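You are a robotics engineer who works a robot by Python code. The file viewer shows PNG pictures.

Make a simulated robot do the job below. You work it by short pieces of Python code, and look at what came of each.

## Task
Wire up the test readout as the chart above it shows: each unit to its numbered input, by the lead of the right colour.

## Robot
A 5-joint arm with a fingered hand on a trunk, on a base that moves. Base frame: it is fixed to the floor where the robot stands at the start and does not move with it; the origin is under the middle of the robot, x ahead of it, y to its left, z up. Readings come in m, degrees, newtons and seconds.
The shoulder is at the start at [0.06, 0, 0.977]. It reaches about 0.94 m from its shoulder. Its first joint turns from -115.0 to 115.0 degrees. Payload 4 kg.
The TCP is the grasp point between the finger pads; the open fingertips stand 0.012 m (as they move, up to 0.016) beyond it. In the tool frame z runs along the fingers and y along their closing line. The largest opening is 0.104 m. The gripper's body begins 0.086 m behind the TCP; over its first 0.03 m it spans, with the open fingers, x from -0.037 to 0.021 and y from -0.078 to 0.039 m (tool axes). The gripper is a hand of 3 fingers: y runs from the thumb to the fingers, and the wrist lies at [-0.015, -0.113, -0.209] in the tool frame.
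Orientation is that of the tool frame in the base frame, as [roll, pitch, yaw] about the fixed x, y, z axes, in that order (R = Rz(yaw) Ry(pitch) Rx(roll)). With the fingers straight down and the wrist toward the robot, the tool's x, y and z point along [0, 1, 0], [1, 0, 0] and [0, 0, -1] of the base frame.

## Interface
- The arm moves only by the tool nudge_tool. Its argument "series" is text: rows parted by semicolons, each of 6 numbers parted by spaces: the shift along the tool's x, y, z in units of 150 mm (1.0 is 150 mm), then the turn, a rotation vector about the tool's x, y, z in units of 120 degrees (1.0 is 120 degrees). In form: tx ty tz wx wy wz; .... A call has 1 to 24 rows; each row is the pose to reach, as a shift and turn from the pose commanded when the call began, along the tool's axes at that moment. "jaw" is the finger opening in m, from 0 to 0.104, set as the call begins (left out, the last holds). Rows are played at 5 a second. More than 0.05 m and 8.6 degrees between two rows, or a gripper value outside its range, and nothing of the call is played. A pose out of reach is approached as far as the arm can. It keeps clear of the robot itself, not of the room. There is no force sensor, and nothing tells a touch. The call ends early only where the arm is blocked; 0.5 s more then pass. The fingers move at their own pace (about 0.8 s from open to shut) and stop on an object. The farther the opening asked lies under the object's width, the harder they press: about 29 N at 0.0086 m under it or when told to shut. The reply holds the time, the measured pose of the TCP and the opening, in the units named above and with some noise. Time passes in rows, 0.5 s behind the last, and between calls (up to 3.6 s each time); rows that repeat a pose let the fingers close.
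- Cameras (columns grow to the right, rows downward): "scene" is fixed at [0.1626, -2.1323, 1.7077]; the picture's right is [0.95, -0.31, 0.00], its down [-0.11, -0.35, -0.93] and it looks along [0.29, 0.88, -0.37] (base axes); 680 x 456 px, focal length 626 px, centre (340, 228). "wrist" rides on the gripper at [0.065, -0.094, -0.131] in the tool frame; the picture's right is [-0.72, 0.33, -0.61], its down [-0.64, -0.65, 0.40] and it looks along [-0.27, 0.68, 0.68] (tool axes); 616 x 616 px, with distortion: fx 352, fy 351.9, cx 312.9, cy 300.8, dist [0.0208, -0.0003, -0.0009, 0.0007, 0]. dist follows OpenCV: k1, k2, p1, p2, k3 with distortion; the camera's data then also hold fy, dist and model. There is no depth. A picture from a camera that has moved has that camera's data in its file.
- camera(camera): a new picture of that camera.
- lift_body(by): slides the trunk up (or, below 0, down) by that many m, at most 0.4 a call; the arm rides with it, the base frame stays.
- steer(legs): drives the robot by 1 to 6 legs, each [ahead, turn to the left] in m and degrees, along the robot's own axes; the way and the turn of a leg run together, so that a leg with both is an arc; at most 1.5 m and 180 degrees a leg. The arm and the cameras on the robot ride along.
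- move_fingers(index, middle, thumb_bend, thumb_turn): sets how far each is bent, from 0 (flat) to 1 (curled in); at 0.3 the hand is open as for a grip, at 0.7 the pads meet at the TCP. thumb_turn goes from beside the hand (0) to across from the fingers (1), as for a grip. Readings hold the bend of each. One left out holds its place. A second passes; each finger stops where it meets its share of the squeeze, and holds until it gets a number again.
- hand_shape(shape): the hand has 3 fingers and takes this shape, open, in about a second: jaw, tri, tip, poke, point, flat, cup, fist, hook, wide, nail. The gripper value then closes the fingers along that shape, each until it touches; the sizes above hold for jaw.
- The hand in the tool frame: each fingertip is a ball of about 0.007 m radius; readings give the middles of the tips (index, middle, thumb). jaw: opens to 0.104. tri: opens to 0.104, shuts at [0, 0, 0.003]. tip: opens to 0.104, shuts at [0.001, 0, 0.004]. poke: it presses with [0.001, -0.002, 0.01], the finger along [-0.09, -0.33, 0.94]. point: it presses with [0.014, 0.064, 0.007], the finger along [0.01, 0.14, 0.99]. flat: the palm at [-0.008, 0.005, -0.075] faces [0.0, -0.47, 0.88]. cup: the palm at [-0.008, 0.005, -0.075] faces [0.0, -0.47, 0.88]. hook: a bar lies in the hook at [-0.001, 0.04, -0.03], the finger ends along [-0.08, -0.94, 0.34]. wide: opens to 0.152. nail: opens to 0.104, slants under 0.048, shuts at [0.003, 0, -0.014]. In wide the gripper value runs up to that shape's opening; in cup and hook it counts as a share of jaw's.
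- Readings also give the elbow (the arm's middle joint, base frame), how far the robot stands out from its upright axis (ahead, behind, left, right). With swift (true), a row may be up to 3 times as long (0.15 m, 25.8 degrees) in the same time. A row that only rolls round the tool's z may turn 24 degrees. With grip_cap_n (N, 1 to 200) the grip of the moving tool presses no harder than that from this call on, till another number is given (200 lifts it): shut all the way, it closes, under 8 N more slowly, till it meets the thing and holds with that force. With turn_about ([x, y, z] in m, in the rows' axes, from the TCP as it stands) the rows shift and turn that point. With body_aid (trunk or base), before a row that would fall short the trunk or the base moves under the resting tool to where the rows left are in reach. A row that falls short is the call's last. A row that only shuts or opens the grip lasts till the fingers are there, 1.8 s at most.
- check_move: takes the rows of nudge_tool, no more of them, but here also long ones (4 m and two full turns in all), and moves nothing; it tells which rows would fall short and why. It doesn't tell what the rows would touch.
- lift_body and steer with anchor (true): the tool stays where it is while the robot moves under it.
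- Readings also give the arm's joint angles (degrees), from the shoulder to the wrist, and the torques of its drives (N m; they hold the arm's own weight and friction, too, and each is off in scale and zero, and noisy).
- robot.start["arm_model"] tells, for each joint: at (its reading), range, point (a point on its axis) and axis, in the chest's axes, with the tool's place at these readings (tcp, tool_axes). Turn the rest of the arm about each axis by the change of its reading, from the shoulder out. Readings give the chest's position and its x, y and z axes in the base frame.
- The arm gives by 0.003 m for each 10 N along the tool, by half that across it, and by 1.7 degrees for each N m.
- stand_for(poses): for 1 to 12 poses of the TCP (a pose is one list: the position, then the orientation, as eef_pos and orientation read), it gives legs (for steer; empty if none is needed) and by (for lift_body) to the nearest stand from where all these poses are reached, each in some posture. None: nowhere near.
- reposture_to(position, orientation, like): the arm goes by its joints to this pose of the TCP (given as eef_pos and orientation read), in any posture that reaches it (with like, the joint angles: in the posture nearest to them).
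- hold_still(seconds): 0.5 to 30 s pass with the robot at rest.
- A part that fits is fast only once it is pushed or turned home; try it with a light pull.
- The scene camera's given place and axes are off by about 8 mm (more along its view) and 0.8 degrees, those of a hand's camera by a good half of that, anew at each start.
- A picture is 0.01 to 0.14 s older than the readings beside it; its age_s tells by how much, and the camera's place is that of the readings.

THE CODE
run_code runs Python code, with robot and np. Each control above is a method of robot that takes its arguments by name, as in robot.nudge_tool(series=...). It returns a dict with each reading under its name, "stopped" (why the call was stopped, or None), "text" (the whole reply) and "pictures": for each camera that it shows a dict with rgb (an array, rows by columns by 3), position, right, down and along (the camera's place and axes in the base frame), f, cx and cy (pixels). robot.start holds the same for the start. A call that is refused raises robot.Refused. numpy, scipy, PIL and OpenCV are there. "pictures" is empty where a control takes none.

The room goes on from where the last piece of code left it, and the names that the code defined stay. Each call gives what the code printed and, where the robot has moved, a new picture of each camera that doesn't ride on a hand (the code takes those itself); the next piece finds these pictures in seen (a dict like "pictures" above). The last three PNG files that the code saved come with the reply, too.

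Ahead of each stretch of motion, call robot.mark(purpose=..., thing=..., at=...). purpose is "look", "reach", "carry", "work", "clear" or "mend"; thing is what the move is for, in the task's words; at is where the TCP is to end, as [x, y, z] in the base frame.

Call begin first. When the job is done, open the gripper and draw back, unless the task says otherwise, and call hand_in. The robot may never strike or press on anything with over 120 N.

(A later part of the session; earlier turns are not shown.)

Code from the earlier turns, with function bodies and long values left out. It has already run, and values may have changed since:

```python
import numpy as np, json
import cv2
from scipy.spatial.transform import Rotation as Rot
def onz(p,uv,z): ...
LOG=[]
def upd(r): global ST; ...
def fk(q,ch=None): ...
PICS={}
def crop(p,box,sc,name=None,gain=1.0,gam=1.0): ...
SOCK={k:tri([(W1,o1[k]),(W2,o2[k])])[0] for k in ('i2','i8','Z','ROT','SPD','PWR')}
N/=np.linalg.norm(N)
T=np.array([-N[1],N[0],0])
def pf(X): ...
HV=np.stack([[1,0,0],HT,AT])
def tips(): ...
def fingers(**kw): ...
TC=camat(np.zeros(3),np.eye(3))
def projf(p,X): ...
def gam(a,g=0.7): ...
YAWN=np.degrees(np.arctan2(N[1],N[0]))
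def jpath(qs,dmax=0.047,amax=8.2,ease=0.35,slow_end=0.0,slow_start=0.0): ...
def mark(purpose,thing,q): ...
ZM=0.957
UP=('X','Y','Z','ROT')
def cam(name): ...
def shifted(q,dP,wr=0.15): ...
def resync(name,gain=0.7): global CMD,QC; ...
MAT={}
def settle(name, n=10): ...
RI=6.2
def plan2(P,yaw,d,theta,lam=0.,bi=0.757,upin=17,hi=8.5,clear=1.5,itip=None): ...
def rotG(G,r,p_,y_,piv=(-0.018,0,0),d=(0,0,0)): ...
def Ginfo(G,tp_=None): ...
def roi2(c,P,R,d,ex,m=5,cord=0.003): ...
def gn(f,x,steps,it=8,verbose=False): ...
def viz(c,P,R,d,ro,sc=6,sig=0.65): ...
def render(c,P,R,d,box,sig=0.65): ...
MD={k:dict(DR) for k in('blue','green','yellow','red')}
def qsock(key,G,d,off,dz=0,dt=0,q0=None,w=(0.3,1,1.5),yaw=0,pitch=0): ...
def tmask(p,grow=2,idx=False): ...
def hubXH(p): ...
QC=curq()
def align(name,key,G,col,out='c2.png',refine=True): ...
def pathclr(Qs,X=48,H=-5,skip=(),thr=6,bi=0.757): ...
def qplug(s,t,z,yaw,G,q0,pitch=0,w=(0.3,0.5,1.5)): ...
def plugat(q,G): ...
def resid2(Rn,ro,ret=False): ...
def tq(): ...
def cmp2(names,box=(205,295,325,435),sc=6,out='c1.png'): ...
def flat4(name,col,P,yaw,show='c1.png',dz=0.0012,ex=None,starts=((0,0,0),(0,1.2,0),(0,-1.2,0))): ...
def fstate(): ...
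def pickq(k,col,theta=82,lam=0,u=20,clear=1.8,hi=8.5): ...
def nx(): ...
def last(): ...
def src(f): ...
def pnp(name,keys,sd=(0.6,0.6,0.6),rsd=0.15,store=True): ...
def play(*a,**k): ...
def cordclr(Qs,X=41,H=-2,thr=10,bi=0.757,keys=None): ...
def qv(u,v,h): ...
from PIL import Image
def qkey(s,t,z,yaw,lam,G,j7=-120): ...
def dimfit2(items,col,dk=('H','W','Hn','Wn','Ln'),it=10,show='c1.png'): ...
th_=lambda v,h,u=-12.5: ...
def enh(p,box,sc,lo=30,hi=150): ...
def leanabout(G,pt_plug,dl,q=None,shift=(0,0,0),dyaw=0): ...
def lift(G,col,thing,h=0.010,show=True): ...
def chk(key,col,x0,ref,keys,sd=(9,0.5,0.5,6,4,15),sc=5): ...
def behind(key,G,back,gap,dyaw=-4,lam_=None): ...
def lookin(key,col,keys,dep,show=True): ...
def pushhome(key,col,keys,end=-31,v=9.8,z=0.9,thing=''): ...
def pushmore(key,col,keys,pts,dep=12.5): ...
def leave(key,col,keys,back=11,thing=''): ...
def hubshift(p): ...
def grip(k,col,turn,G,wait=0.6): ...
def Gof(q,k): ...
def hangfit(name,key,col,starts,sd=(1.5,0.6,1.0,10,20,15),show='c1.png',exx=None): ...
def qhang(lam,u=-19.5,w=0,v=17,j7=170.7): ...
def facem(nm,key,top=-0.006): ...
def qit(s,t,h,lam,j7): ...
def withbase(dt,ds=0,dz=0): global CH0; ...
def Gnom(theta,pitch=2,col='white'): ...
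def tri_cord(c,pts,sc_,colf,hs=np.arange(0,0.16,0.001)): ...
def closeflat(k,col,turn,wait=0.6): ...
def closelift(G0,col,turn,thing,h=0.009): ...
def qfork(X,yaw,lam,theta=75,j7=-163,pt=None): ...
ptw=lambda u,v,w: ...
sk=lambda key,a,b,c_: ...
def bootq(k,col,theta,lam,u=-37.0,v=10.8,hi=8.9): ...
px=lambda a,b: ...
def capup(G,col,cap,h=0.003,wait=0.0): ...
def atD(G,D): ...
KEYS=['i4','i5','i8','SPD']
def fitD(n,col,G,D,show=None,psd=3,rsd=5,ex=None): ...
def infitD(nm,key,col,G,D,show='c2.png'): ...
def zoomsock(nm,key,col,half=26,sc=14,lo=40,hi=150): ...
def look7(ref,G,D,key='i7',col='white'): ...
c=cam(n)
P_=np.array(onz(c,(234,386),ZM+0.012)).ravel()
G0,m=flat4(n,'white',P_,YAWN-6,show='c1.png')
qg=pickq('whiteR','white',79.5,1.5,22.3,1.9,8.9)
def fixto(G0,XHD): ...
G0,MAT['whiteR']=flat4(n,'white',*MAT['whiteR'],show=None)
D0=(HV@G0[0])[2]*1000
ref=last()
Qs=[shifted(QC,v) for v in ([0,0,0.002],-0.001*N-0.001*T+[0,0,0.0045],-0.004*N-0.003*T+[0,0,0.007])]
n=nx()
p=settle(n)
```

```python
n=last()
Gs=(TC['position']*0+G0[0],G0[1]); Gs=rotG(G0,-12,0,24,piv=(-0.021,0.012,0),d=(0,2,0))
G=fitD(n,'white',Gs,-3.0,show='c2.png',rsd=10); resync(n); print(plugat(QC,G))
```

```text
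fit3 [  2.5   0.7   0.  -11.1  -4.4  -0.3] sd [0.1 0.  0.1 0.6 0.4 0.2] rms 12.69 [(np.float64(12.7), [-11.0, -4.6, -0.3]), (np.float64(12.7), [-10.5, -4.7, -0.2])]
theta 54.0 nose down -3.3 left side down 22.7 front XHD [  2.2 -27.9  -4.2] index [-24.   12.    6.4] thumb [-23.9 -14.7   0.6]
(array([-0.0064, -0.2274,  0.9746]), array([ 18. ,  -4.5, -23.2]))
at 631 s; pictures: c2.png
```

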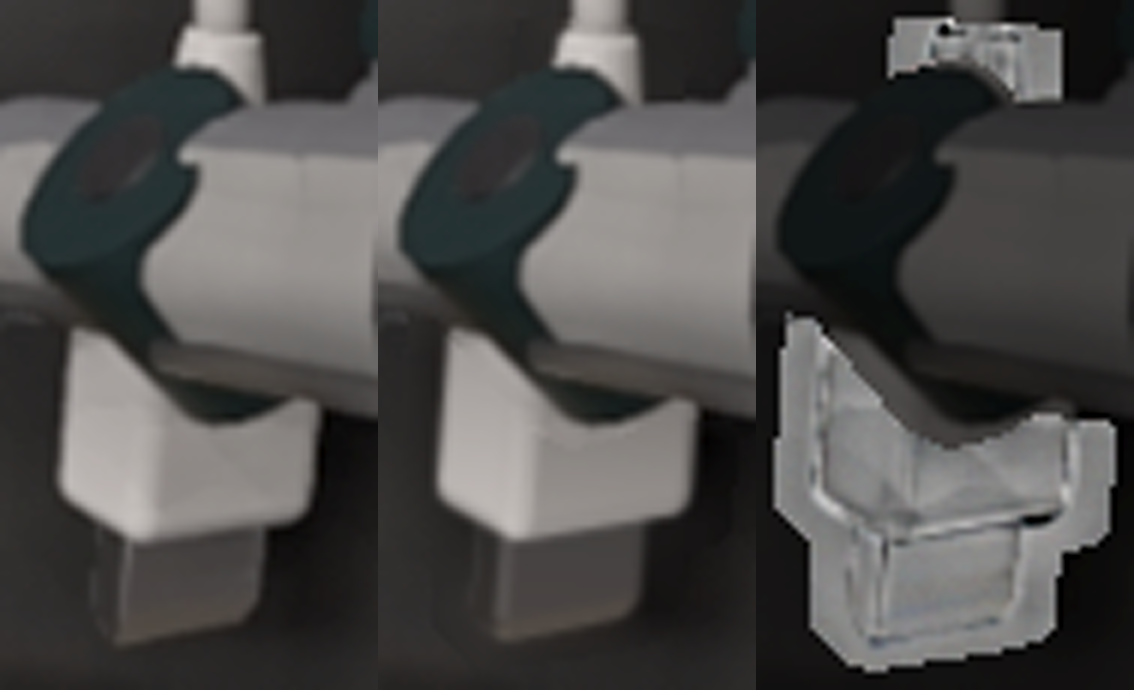

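```python
qs=[QC]
for v in [(-.020,-.242,.9755,4),(-.036,-.250,.9745,-6),(-.036,-.250,ZM+0.0072+0.0035,-6)]:
    q,e=qplug(*v,G,qs[-1],pitch=-4,w=(0.0,0.5,1.5)); qs.append(q); print(v,q.round(1),e)
Qs=jpath(qs,dmax=0.010,slow_start=0.005,slow_end=0.004); print(len(Qs),pathclr(Qs,28,-16,skip=('whiteR',),thr=6),cordclr(Qs,28,-16,thr=5))
mark('mend','white lead, right plug',Qs[-1]); play(Qs); print(tq(),fstate())
play([shifted(QC,[0,0,-0.0004])],cap=200,quiet=True); fingers(index=0.757,thumb_bend=0.705,thumb_turn=0.665)
n=nx(); p=settle(n); P_,R_=fk(QC); G0,m=flat4(n,'white',P_+R_@G[0],YAWN-6,show='c1.png'); print(hubXH(p),tq()); crop(p,(150,230,400,480),3,'c2.png',gam=0.65)
```

```text
code33:10: RuntimeWarning: invalid value encountered in divide
  return s_.x,(s_.fun[3:]/w).round(1)
(-0.02, -0.242, 0.9755, 4) [   1.2   55.    76.8   47.4 -149.1] [nan -0. -0.]
(-0.036, -0.25, 0.9745, -6) [   1.3   54.1   78.9   46.3 -139.2] [nan  0. -0.]
(-0.036, -0.25, np.float64(0.9705856788517513), -6) [   1.3   54.5   78.8   45.9 -139.2] [nan  0.  0.]
6 [(4.8, 'idx1', 'mat', 5), (6.0, 'idx2', 'mat', 5)] [(-9.9, 'mid3', 'blue i6', 0), (-1.3, 'palmM', 'blue i6', 0)]
t 632.3 rows 6 stopped None | err mm [-0.2 -0.8  0.4] deg [-0.   -0.07 -0.05] | q [   1.4   54.4   79.    45.8 -139.2] gap 0.0126
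[  0.92 -22.98  -6.35  -0.3   -0.22] ([0.75, 1.0, 0.69, 0.84], [[5.4, -0.6, -4.1], [27.3, -16.2, -9.1]])
bend [0.75, 1.0, 0.7, 0.74] stopped None gap 0.0198 
 tips tool [[4.5, -4.5, -2.6], [-10.0, -6.6, -56.8], [38.9, -11.1, -0.8]] 
 XHD [[4.5, -2.0, -4.8], [-10.0, 28.9, -49.3], [38.9, -8.4, -7.3]]
flat [-0.0412 -0.2466] yaw 16.5 moved [-5.5  2.8] 22.5 rms 19.5
theta 31.5 nose down 0.8 left side down -0.2 front XHD [  3.8 -22.   -0.9] index [-11.1  16.7   3.7] thumb [-37.1  -6.7   6. ]
[38.7 -8.8] [  1.24 -23.26  -6.36  -0.26  -0.19]
at 634 s; pictures: scene, c1.png, c2.png
```

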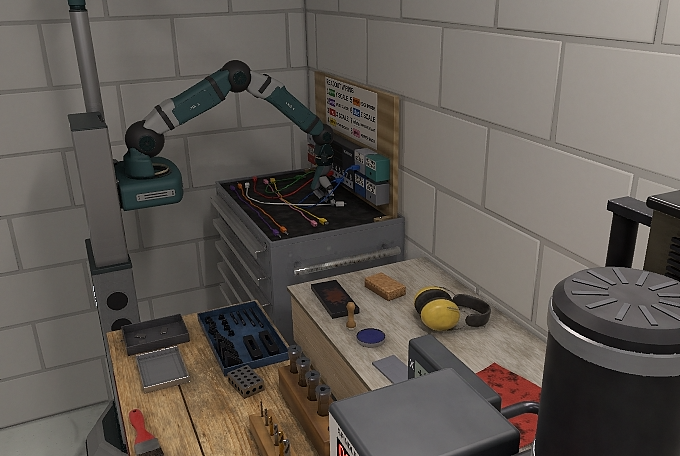

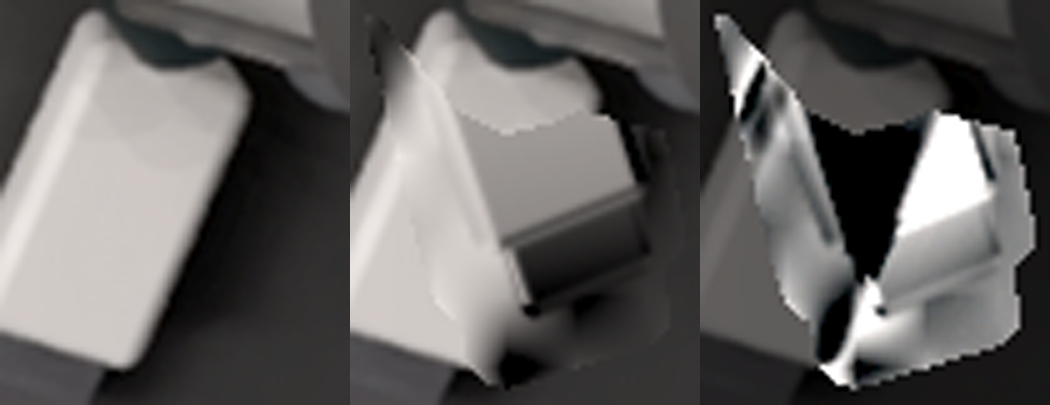

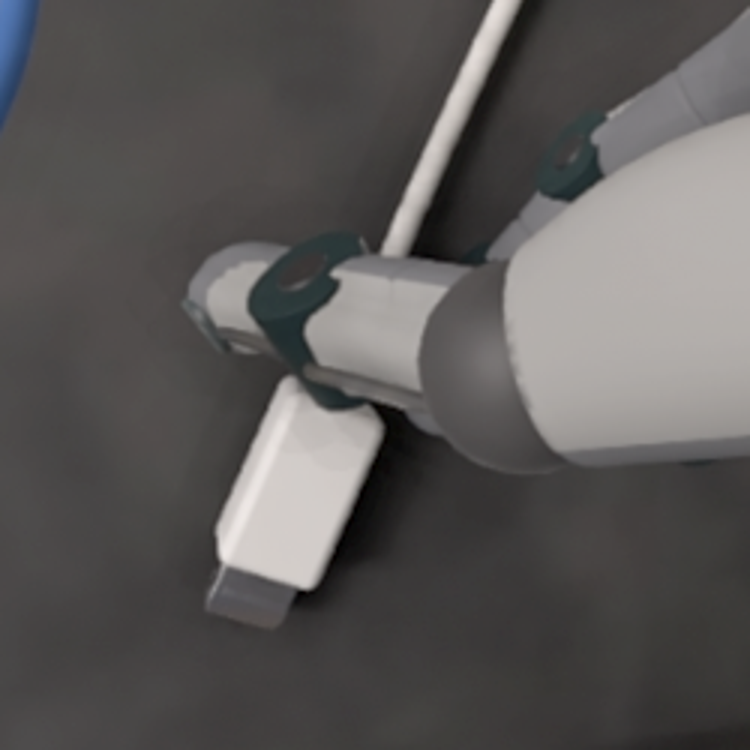

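```python
n=nx(); p=settle(n); c=cam(n); P_=np.array(onz(c,(239,423),ZM+0.012)).ravel(); P_[2]=ZM+0.0072
G0,m=flat4(n,'white',P_,YAWN-25,show='c1.png'); Gx=fitD(n,'white',G0,(HV@G0[0])[2]*1000,show=None,psd=10,rsd=10)
Image.fromarray(gam(p['rgb'],0.7)).save('c2.png')
```

```text
settled after 2
flat [-0.0316 -0.2618] yaw -25.0 moved [-0.3 -0.2] -0.0 rms 10.1
theta 73.0 nose down 0.7 left side down 0.3 front XHD [  8.7 -39.3  -0.8] index [-34.5  14.9   3.7] thumb [-38.4 -19.9   6. ]
fit3 [ 0.2 -0.  -0.   2.3  3.8  1. ] sd [0.1 0.  0.1 0.2 0.4 0.1] rms 10.12 [(np.float64(10.13), [2.6, 3.4, 0.9]), (np.float64(10.13), [2.3, 3.4, 0.9])]
theta 72.1 nose down 4.5 left side down -1.9 front XHD [  8.4 -39.4   0.5] index [-34.6  15.3   2. ] thumb [-39.4 -19.3   5.4]
at 634 s; pictures: c1.png, c2.png
```

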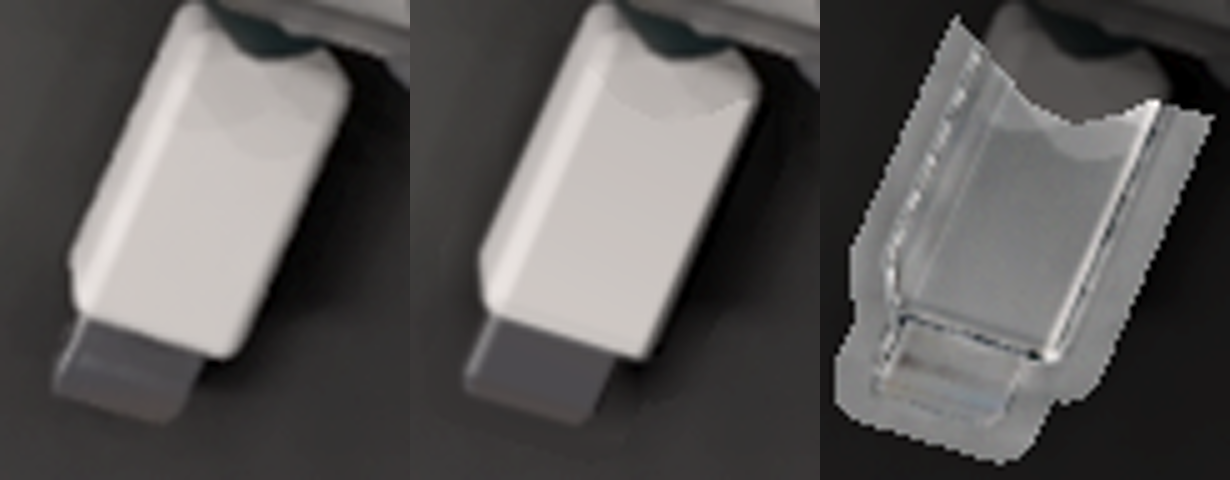

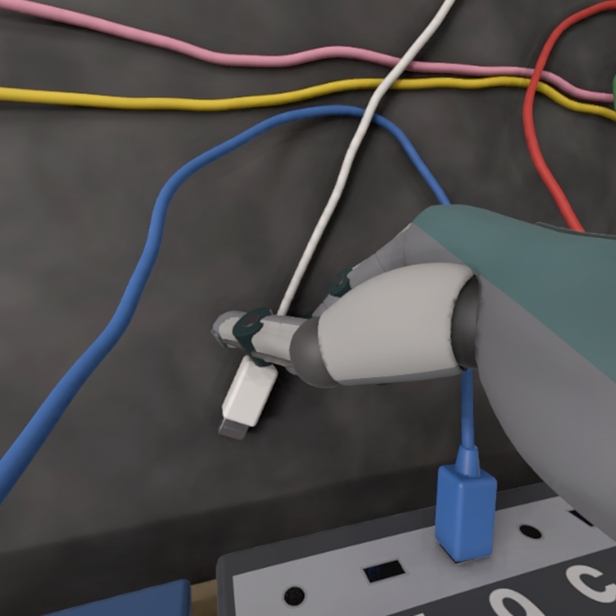

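```python
MAT['whiteR']=m
for i,l in enumerate(LOG):
    if 'fingertips' not in l or 'bend' not in l: continue
    ft=np.array(l['fingertips'])@HV.T*1000
    if 12<ft[2][0]<28 and ft[2][1]>-20 and l['bend'][1]>0.9: print(i,round(l['time_s']),l['bend'],ft[0].round(1).tolist(),ft[2].round(1).tolist(),'h %.1f'%((l['eef_pos'][2]-ZM)*1000),'J6',l['joint torques'][5])
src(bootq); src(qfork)
```

```text
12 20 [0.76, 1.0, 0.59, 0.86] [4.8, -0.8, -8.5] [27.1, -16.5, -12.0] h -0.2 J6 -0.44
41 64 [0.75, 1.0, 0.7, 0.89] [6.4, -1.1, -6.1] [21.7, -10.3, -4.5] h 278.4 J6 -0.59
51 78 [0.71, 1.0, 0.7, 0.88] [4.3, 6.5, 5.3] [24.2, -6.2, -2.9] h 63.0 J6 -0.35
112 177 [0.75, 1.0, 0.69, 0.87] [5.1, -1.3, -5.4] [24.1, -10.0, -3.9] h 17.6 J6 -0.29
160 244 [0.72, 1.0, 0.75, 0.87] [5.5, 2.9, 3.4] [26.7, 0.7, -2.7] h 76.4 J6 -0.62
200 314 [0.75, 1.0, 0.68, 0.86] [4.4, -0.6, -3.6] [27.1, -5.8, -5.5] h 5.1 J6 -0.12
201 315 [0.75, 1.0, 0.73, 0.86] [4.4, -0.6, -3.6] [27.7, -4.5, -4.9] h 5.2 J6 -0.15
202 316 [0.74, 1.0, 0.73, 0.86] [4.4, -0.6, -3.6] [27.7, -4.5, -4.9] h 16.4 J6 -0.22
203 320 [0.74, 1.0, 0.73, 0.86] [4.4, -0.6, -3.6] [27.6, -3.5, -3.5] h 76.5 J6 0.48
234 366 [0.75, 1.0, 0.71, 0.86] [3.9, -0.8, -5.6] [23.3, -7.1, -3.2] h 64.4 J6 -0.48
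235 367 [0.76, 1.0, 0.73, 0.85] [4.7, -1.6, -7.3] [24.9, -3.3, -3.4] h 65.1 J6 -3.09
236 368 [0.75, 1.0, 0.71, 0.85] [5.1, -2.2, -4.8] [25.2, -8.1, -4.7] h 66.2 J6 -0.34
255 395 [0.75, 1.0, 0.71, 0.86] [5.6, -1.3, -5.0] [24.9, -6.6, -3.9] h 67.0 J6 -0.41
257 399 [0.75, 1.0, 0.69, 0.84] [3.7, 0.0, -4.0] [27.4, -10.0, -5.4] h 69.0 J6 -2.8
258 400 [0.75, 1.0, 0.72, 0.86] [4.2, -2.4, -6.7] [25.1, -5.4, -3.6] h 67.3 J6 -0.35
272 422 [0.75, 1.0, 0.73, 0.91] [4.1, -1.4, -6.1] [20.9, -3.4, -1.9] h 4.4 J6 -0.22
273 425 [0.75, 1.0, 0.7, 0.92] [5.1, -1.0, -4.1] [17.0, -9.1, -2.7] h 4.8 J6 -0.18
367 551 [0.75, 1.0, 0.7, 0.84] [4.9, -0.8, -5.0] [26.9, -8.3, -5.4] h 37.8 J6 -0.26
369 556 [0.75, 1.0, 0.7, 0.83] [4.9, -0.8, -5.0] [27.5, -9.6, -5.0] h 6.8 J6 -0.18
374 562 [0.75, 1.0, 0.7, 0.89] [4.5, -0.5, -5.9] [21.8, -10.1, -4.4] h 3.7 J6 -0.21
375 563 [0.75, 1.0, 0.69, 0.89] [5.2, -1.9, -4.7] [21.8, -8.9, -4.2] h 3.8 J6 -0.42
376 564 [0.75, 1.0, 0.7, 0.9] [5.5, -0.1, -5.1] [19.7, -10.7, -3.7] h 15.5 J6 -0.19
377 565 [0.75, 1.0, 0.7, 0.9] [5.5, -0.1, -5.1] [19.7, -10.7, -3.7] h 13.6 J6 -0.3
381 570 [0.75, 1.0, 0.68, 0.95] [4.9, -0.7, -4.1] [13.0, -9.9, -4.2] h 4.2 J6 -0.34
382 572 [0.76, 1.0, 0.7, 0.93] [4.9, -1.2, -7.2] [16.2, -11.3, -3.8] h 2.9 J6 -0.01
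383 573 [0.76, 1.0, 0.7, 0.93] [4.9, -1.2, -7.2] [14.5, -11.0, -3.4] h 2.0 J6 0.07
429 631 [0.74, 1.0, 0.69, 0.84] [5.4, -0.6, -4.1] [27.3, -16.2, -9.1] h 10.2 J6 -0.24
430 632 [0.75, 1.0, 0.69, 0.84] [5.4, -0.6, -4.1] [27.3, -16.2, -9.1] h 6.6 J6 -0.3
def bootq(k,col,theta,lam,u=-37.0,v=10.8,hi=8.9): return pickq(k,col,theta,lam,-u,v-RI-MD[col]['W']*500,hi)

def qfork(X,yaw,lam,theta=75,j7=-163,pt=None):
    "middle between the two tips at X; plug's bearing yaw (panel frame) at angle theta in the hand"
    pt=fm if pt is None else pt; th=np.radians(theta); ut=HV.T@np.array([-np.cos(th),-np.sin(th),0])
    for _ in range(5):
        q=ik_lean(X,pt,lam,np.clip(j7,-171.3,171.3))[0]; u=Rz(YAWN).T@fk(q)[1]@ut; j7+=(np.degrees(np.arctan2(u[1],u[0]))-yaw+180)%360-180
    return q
at 634 s; pictures: none, as the robot has not moved
```

```python
resync(last())
def qrel(k,pt,u,v,h,theta,lam):
    P_,y_=MAT[k]; return plan2(P_,y_,{'W':0.0},theta,lam,upin=-u,hi=h,clear=v-RI,itip=pt)['q']
mark('mend','white lead, right plug',QC)
fingers(index=0.741,thumb_bend=0.755,thumb_turn=0.735)
n=nx(); p=settle(n,n=5); G0,MAT['whiteR']=flat4(n,'white',*MAT['whiteR'],show='c1.png'); print(hubXH(p),tq())
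ft=tips()@HV.T*1000
qg=qrel('whiteR',ft[0],-36.0,9.8,7.8,82,7); print(qg.round(1)); Ginfo(Gof(qg,'whiteR'))
```

```text
bend [0.74, 1.0, 0.75, 0.81] stopped None gap 0.0111 
 tips tool [[5.6, -2.2, -0.7], [-10.0, -6.6, -56.8], [31.1, 0.0, -3.4]] 
 XHD [[5.6, -1.3, -1.9], [-10.0, 28.9, -49.3], [31.1, 2.0, -2.7]]
settled after 2
flat [-0.0316 -0.2617] yaw -25.4 moved [-0.1  0.1] -0.4 rms 9.5
theta 73.4 nose down 0.7 left side down 0.4 front XHD [  8.6 -39.1  -0.7] index [-35.3  13.6   0.8] thumb [-45.9  -9.9   1.4]
[30.3 -1.3] [  1.08 -23.    -6.47  -0.24  -0.18]
[   1.8   50.5   88.    34.5 -148.1]
theta 82.0 nose down 6.4 left side down 2.8 front XHD [ 10.3 -38.1   2.3] index [-36.    9.8   0.6] thumb [-42.9 -15.   -0.6]
at 635 s; pictures: scene, c1.png
```

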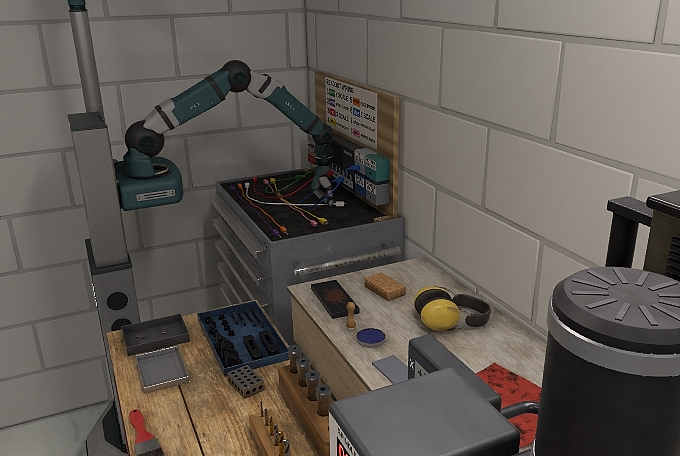

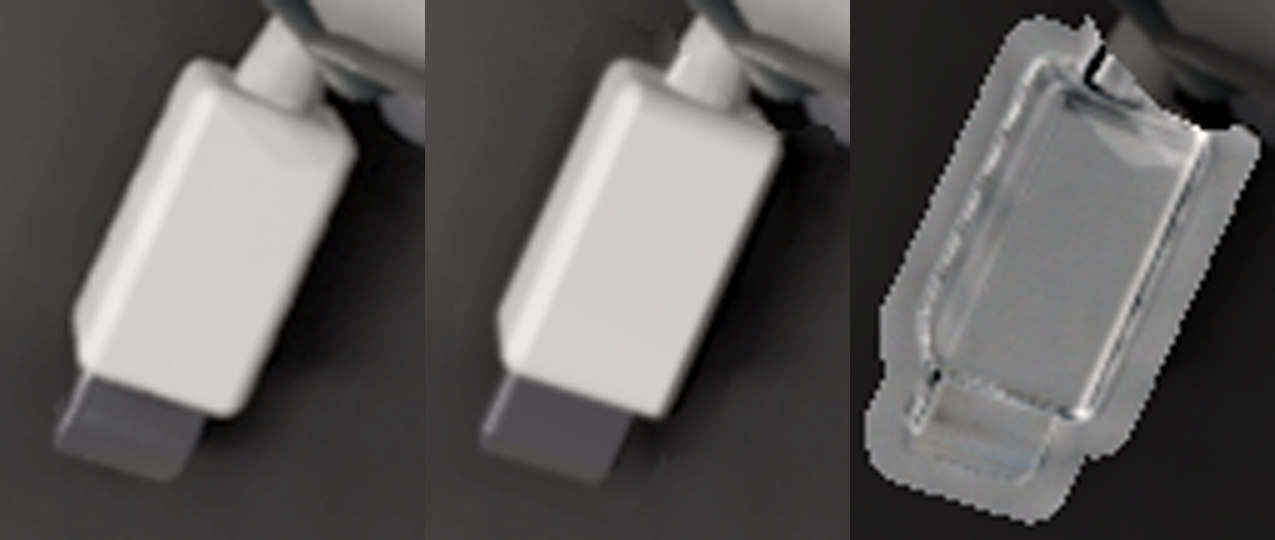

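```python
resync(last()); ITC=np.array([5.5,-0.9,-1.9])
qg=qrel('whiteR',ITC,-36.0,9.6,7.7,82,2); print(qg.round(1)); Ginfo(Gof(qg,'whiteR'))
mark('reach','white lead, right plug',qg)
play(jpath([QC,qg],dmax=0.003,amax=4),cap=7); print(tq(),fstate()); n=nx(); p=settle(n); G0,MAT['whiteR']=flat4(n,'white',*MAT['whiteR'],show='c1.png'); print(hubXH(p)); crop(p,(170,260,370,460),4,'c2.png',gam=0.65)
```

```text
[   1.9   52.9   82.5   42.7 -148.3]
theta 82.0 nose down 1.8 left side down 0.8 front XHD [ 10.  -37.9  -0.4] index [-35.6   9.4   0.5] thumb [-42.5 -15.3   0.8]
t 636.1 rows 4 stopped None | err mm [ 0.2 -1.1  0.4] deg [ 0.01 -0.15 -0.18] | q [   2.    52.7   82.7   42.4 -148.3] gap 0.011
[  0.65 -22.08  -6.67  -0.21  -0.21] ([0.74, 1.0, 0.75, 0.81], [[5.6, -1.3, -1.9], [31.1, 2.0, -2.7]])
flat [-0.0313 -0.2624] yaw -25.2 moved [ 0.6 -0.5] 0.2 rms 9.5
theta 81.6 nose down 2.0 left side down 0.9 front XHD [  9.8 -37.8  -0.3] index [-35.5   9.5   0.5] thumb [-42.6 -15.3   0.7]
[30.3 -1.2]
at 636 s; pictures: scene, c1.png, c2.png
```

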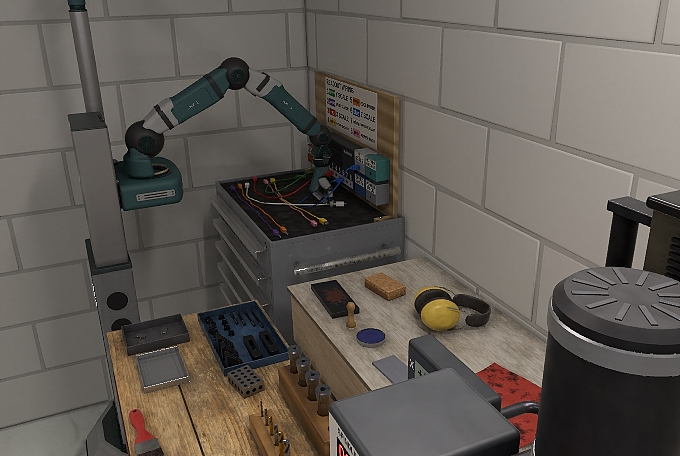

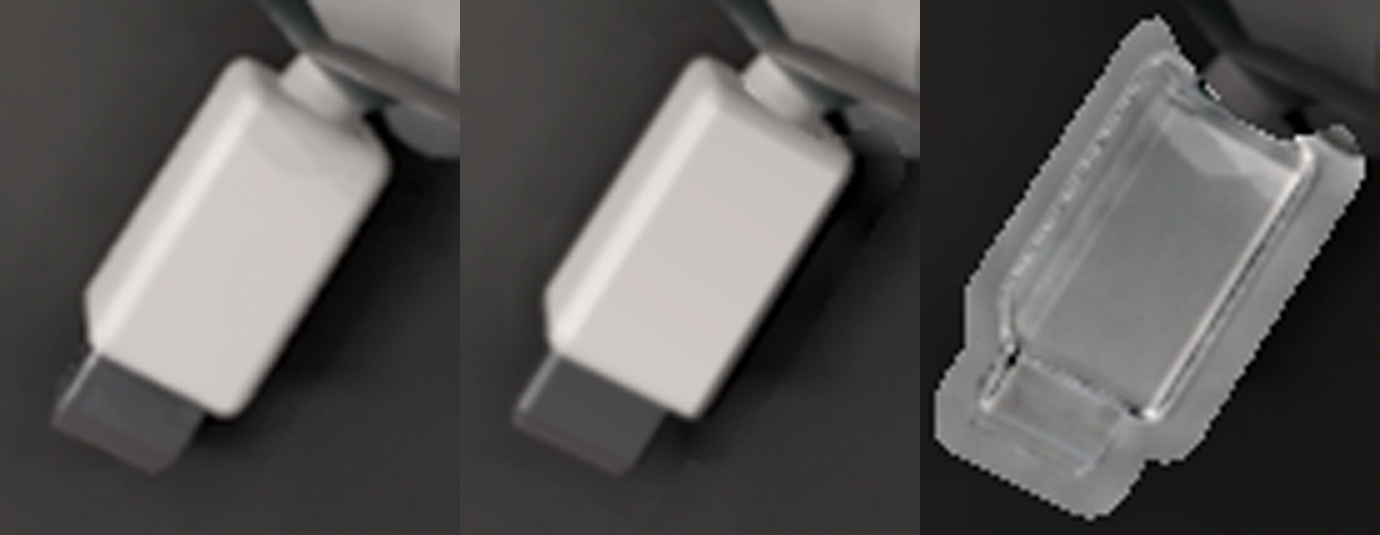

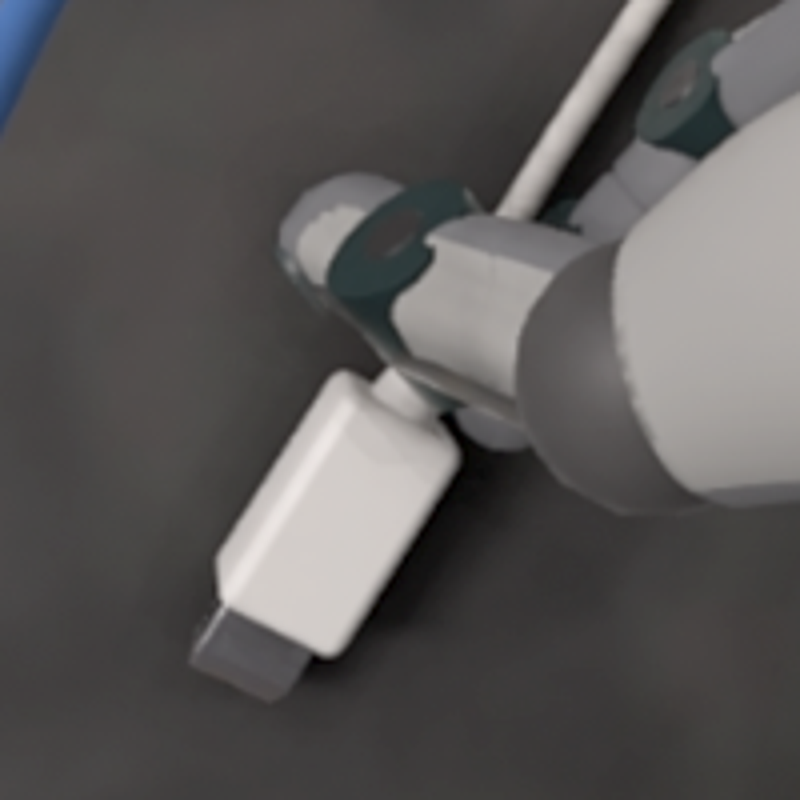

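```python
ref=last(); fingers(thumb_bend=0.74,thumb_turn=0.875); print(tq()); upd(robot.hold_still(seconds=0.5)); print(fstate(),tq())
n1=nx(); p=settle(n1,n=5); G1,m=flat4(n1,'white',*MAT['whiteR'],show=None)
Qs=[shifted(QC,[0,0,h_]) for h_ in (0.002,0.005,0.009,0.013)]
mark('carry','white lead, right plug',Qs[-1]); play(Qs); print(fstate(),tq()); n=nx(); p=settle(n)
cmp2([ref,n1,n],box=(195,280,335,450),sc=3.6) if False else Image.fromarray(np.hstack([np.array(crop(PICS[k_],(195,280,335,450),4,gam=0.65)) for k_ in (ref,n1,n)])).save('c1.png')
```

```text
bend [0.74, 1.0, 0.73, 0.9] stopped None gap 0.0016 
 tips tool [[5.0, -2.9, -2.8], [-10.0, -6.6, -56.8], [22.3, -3.1, -0.1]] 
 XHD [[5.0, -0.6, -4.0], [-10.0, 28.9, -49.3], [22.3, -2.4, -1.9]]
[  0.93 -22.42  -6.23  -0.37  -0.21]
([0.74, 1.0, 0.73, 0.9], [[5.9, -0.5, -3.2], [20.5, -2.7, -2.3]]) [  1.2  -22.08  -6.56  -0.25  -0.19]
settled after 6
flat [-0.0298 -0.2632] yaw -26.6 moved [ 1.7 -0.1] -1.4 rms 9.6
theta 83.0 nose down 1.9 left side down 0.9 front XHD [  9.5 -39.5  -0.2] index [-38.4   8.3   1.8] thumb [-38.   -6.4   0.7]
t 639.2 rows 4 stopped None | err mm [-0.2 -1.3 -0.1] deg [ 0.   -0.05 -0.18] | q [   2.    51.4   82.9   43.7 -148.3] gap 0.0009
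([0.74, 1.0, 0.73, 0.9], [[5.4, -0.3, -3.1], [20.5, -2.7, -2.3]]) [  0.93 -22.89  -6.37  -0.22  -0.18]
settled after 15
at 639 s; pictures: scene, c1.png
```

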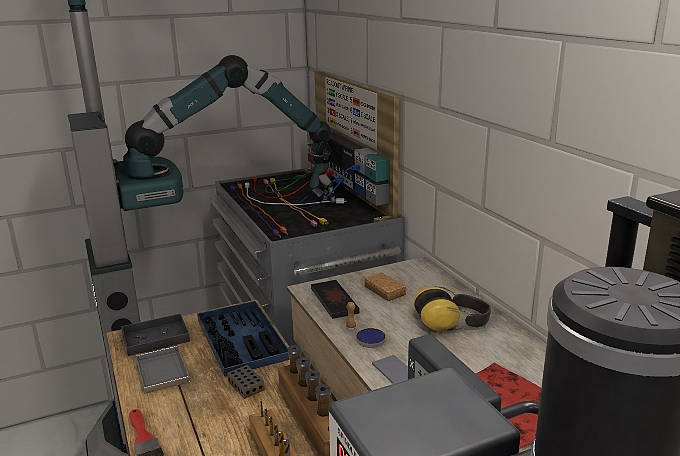

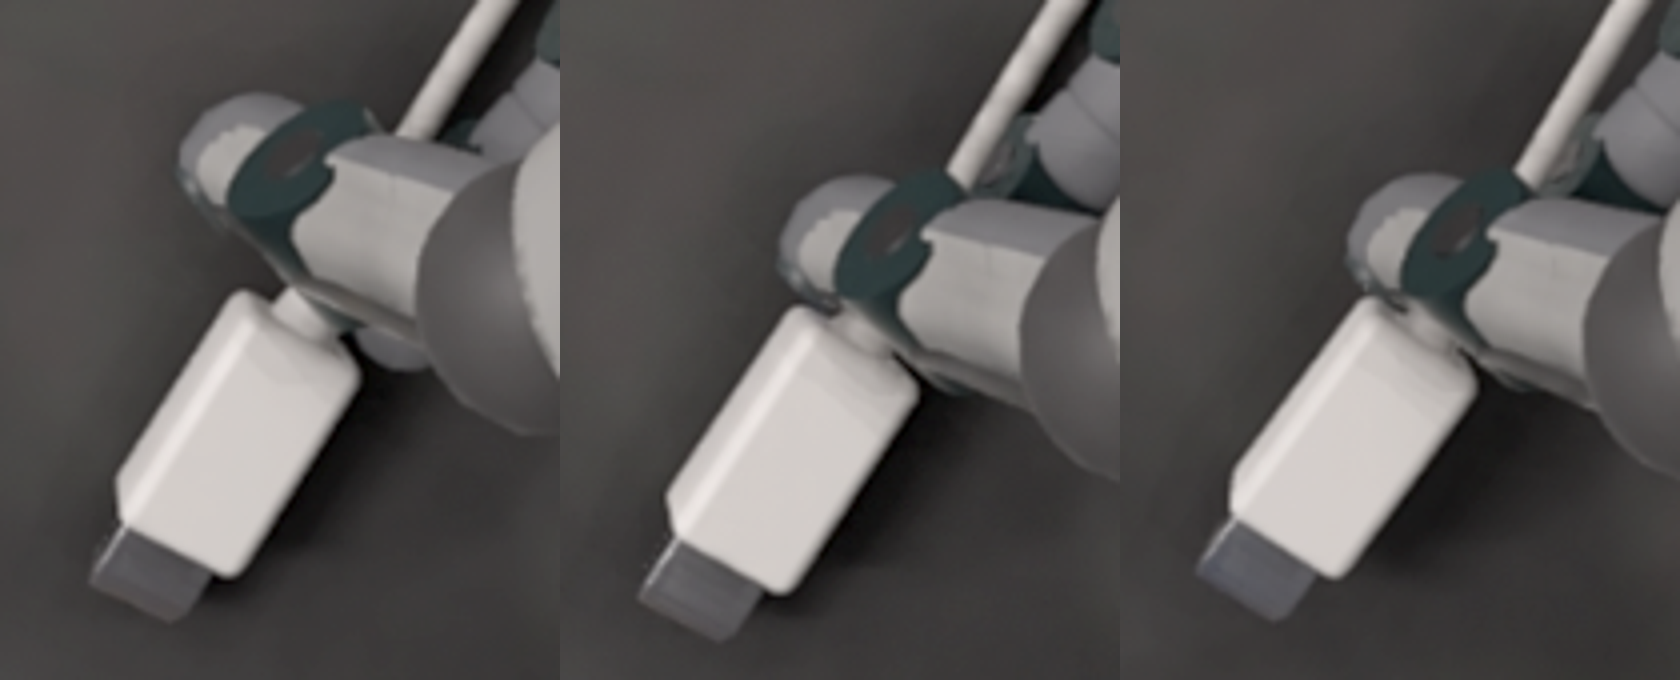

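```python
def fitR(name,col,G,ex=None,show='c1.png',wsd=0.3,starts=((0,0,0),),sd=(20,20,20)):
    "plug pose in the tool frame, turned about the middle of its back, whose height in the hand is kept"
    c=dict(TC); c['rgb']=PICS[name]['rgb']; d=MD[col]; ex=tmask(PICS[name],1) if ex is None else ex; res=[]; L=d['L']
    B0=G[0]+G[1]@[-L,0,0]
    def po(x):
        R=G[1]@Rot.from_euler('ZYX',[x[5],x[4],x[3]],degrees=True).as_matrix(); return B0+HV.T@np.array(x[:3])/1000+R[:,0]*L,R
    sd0=np.array([4,4,wsd,*sd]); steps=[.2,.2,.5,.8,.8,.5]
    for s_ in starts:
        x=np.r_[0,0,0,s_].astype(float)
        ro=roi2(c,*po(x),d,ex,m=9,cord=0.001); x,_,_=gn(lambda x:np.r_[resid2(render(c,*po(x),d,ro['box'],1.4),ro),x/np.array([4,4,.1,8,20,20])*40],x,steps,it=8)
        ro=roi2(c,*po(x),d,ex,m=5,cord=0.001); x,cost,sdv=gn(lambda x:np.r_[resid2(render(c,*po(x),d,ro['box'],0.65),ro),x/sd0*40],x,steps,it=12); res.append((np.sqrt(cost/ro['I'].size),x,ro))
    res.sort(key=lambda a:a[0]); r_,x,ro=res[0]; print('fitR',x.round(1),'rms %.2f'%r_,[(round(a,2),b[3:].round(1).tolist()) for a,b,_ in res[1:]])
    Gn=po(x); print('back XHD',(HV@(Gn[0]+Gn[1]@[-L,0,0])*1000).round(1),end=' '); Ginfo(Gn,np.array(PICS[name]['st']['fingertips']))
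    if show: Image.fromarray(viz(c,*Gn,d,ro,sc=5)).save(show)
    return Gn
Gchk=fitR(n1,'white',G1,show=None)
G=fitR(n,'white',G1,starts=((0,8,0),(0,16,0),(0,24,0))); resync(n); print(plugat(QC,G),(plugat(QC,G)[0][2]-ZM)*1000)
```

```text
fitR [-0.1 -0.1  0.3  1.4  0.4  0.1] rms 9.73 []
back XHD [ 12.9 -11.6  -0.9] theta 82.9 nose down 2.3 left side down -0.5 front XHD [  9.4 -39.7   0.2] index [-38.6   8.3   1.8] thumb [-38.1  -6.4   1. ]
fitR [-0.1  0.7  0.1  8.   6.6 -0.8] rms 10.13 [(np.float64(10.17), [7.8, 7.7, -0.5]), (np.float64(12.81), [18.0, 31.3, 7.8])]
back XHD [ 12.9 -10.8  -1. ] theta 84.0 nose down 8.5 left side down -7.0 front XHD [ 10.  -38.6   3.1] index [-38.1   8.6  -0.4] thumb [-37.2  -6.7   0.7]
(array([-0.0309, -0.2627,  0.9764]), array([-27.4,   6.6,   8. ])) 16.51432114824869
at 639 s; pictures: c1.png
```

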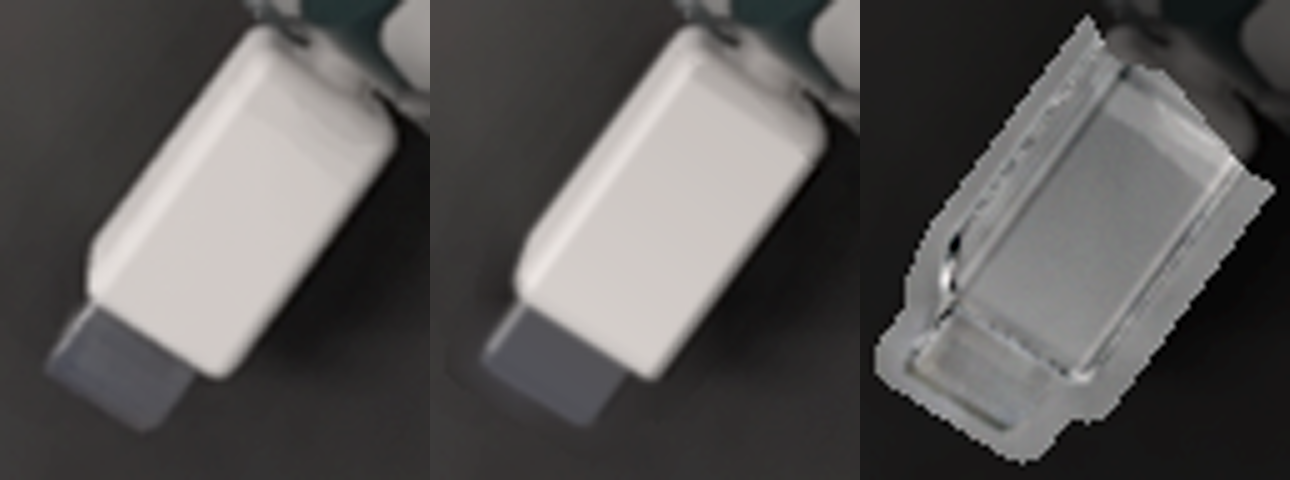

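```python
def carry2(G,col,key,vias,off,dmax=0.012,amax=5):
    qs=[QC]
    for v in vias:
        q,e=qplug(*v[:4],G,qs[-1],pitch=v[4] if len(v)>4 else 0,w=(0.01,0.5,1.5)); qs.append(q); print(v,q.round(1),e)
    qz,e=qsock(key,G,MD[col],off,q0=qs[-1],w=(0.01,1,1.5)); print(key,qz.round(1),e); qs.append(qz)
    return jpath(qs,dmax=dmax,slow_start=0.006,slow_end=0.006,amax=amax)
Qs=carry2(G,'white','i7',[(-.031,-.257,.996,-18,4),(-.028,-.245,1.019,-9,2),(-.022,-.228,1.029,-4,0)],0.006)
print(len(Qs),pathclr(Qs,21,-2,skip=('whiteR',),thr=6,bi=0.741),cordclr(Qs,21,-2,thr=5,bi=0.741))
mark('carry','white lead, right plug',Qs[-1]); play(Qs); print(fstate(),tq())
def socketmask(nm,key):
    c=cam(nm); S=SOCK[key]; lo=-.024 if key not in UP else -.104
    Q=np.array([S+a*T+[0,0,b] for a,b in((-.04,lo),(.04,lo),(.04,.06),(-.04,.06))]); M=np.zeros((616,616),np.uint8); cv2.fillPoly(M,[np.round(projf(c,Q)).astype(np.int32)],1); return M
def lookR(ref,G,key='i7',col='white',starts=((0,0,0),),zoom=True):
    n=nx(); p=settle(n); pnp(n,KEYS); print(tq(),'axial %.1f'%((abs(tq()[3])-0.28)/0.235),fstate())
    G2=fitR(n,col,G,ex=tmask(PICS[n],1)|socketmask(n,key),show=None,starts=starts); e=align(n,key,G2,col,'c2.png')
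    if zoom: Image.fromarray(np.hstack([zoomsock(ref,key,col,lo=10,hi=120),zoomsock(n,key,col,lo=10,hi=120)])).save('c1.png')
    else: cmp2([ref,n],out='c1.png',box=(195,290,335,460),sc=5)
    return G2,e
G,e=lookR(last(),G,zoom=False)
```

```text
(-0.031, -0.257, 0.996, -18, 4) [   2.3   46.9   88.5   39.9 -157.9] [8.3 0.  0. ]
(-0.028, -0.245, 1.019, -9, 2) [   2.    43.2   91.8   38.4 -166.8] [7.9 0.  0. ]
(-0.022, -0.228, 1.029, -4, 0) [   0.9   41.8   93.3   36.5 -170.7] [7.5 0.  0. ]
i7 [   0.2   42.5   91.8   37.  -170.8] [ 7.5 -0.5 -3.2]
8 [] [(-0.6, 'mid3', 'blue i6', 0)]
t 641.5 rows 8 stopped None | err mm [-0.6 -0.2  0.4] deg [-0.01  0.14  0.2 ] | q [   0.2   42.5   91.7   37.2 -170.9] gap 0.001
([0.74, 1.0, 0.73, 0.91], [[5.2, -1.0, -3.1], [20.9, -1.4, -0.5]]) [  0.78 -20.74  -6.91  -0.38  -0.17]
settled after 11
pnp [ 0.46 -0.87 -0.14 -0.03  0.01 -0.13] res px [-0.11  0.04  0.06 -0.03 -0.01  0.01 -0.01 -0.01]
[  0.78 -20.74  -6.91  -0.38  -0.17] axial 0.4 ([0.74, 1.0, 0.73, 0.91], [[5.2, -1.0, -3.1], [20.9, -1.4, -0.5]])
fitR [ 1.4  1.1  0.1 13.4 10.5 -1.8] rms 11.07 []
back XHD [14.3 -9.7 -0.9] theta 84.5 nose down 19.1 left side down -19.3 front XHD [ 11.7 -36.3   8.4] index [-36.4   9.1  -3.8] thumb [-36.6  -6.6  -1. ]
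tip - socket (s,t,z) mm [-8.2 -1.2 -7.5] plug ypr [-3.6 10.6 21.1]
at 642 s; pictures: scene, c2.png, c1.png
```

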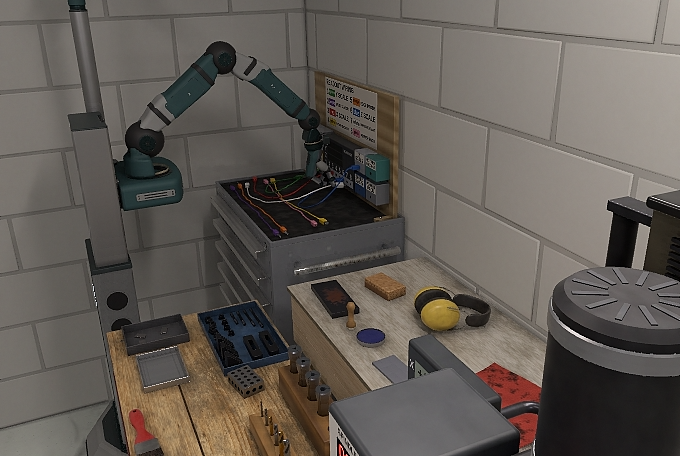

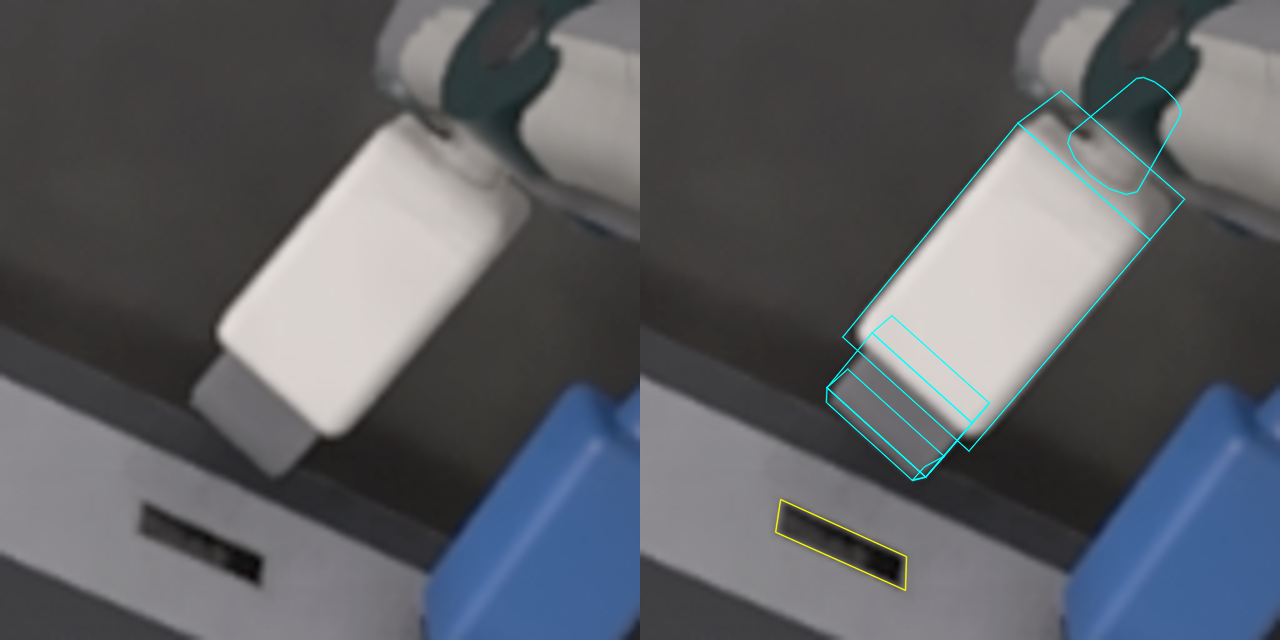

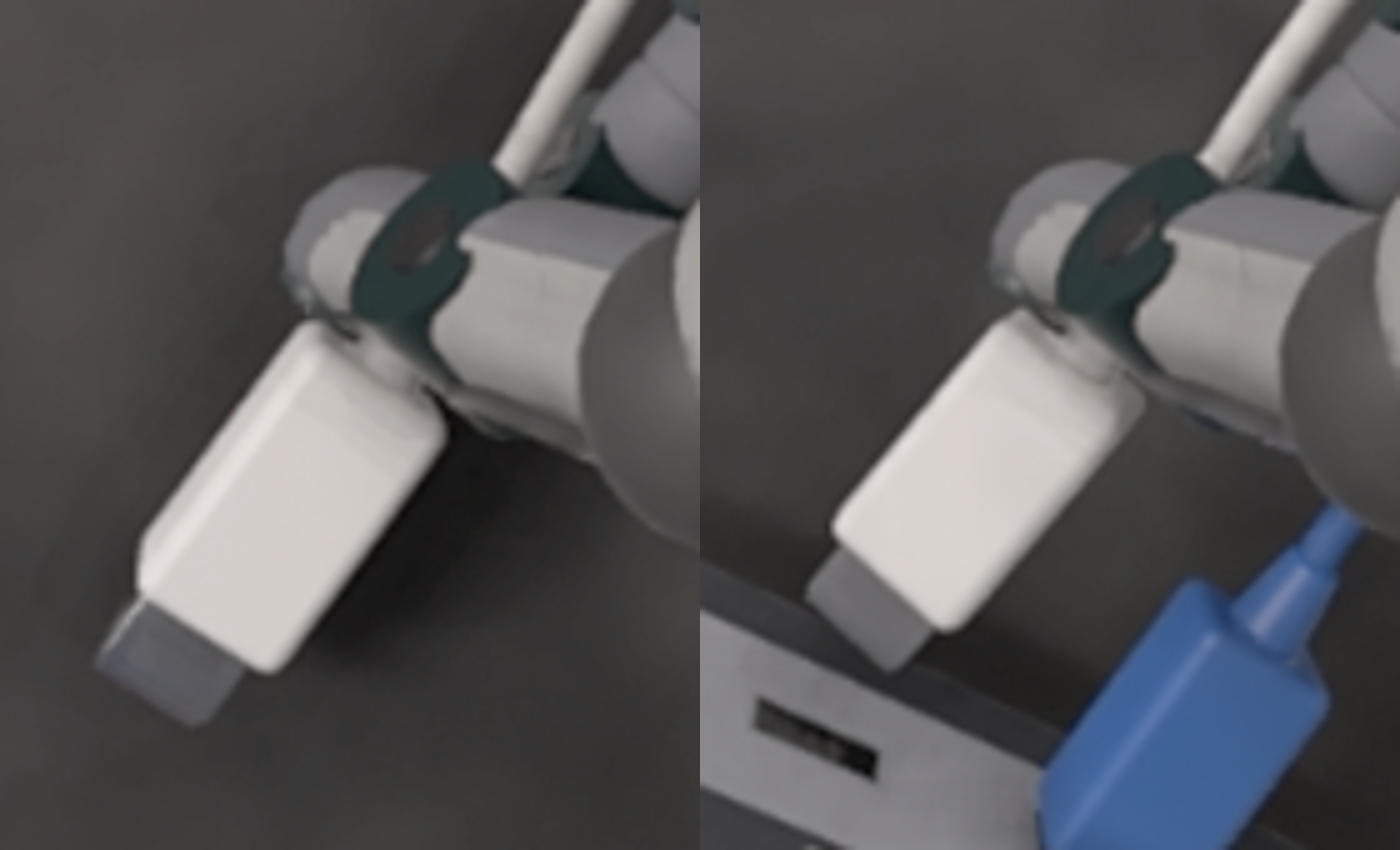

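```python
ref=last(); fingers(index=0.731); G1,e=lookR(ref,G,zoom=False,starts=((0,0,0),(-15,0,0)))
```

```text
bend [0.73, 1.0, 0.74, 0.91] stopped None gap 0.0002 
 tips tool [[6.6, 0.5, -1.4], [-10.0, -6.6, -56.8], [18.4, -2.7, 0.6]] 
 XHD [[6.6, 1.2, -0.8], [-10.0, 28.9, -49.3], [18.4, -2.5, -1.1]]
pnp [ 1.17 -0.67 -0.88  0.45  0.1   0.02] res px [-0.01 -0.08  0.28  0.03 -0.68  0.13  0.32 -0.05]
[  1.14 -21.07  -6.81  -0.41  -0.21] axial 0.6 ([0.73, 1.0, 0.74, 0.91], [[6.6, 1.2, -0.8], [18.4, -2.5, -1.1]])
fitR [ -5.2   1.5  -0.1 -20.5  15.7   0.6] rms 13.00 [(np.float64(14.07), [-21.5, 20.2, 0.4])]
back XHD [ 9.1 -8.2 -1. ] theta 77.3 nose down 33.5 left side down -2.6 front XHD [  3.9 -31.2  14.6] index [-35.4   4.2  -5.1] thumb [-34.7  -8.   -3.6]
tip - socket (s,t,z) mm [-11.3   8.7 -17.3] plug ypr [ 3.5 25.   3.1]
at 643 s; pictures: scene, c2.png, c1.png
```

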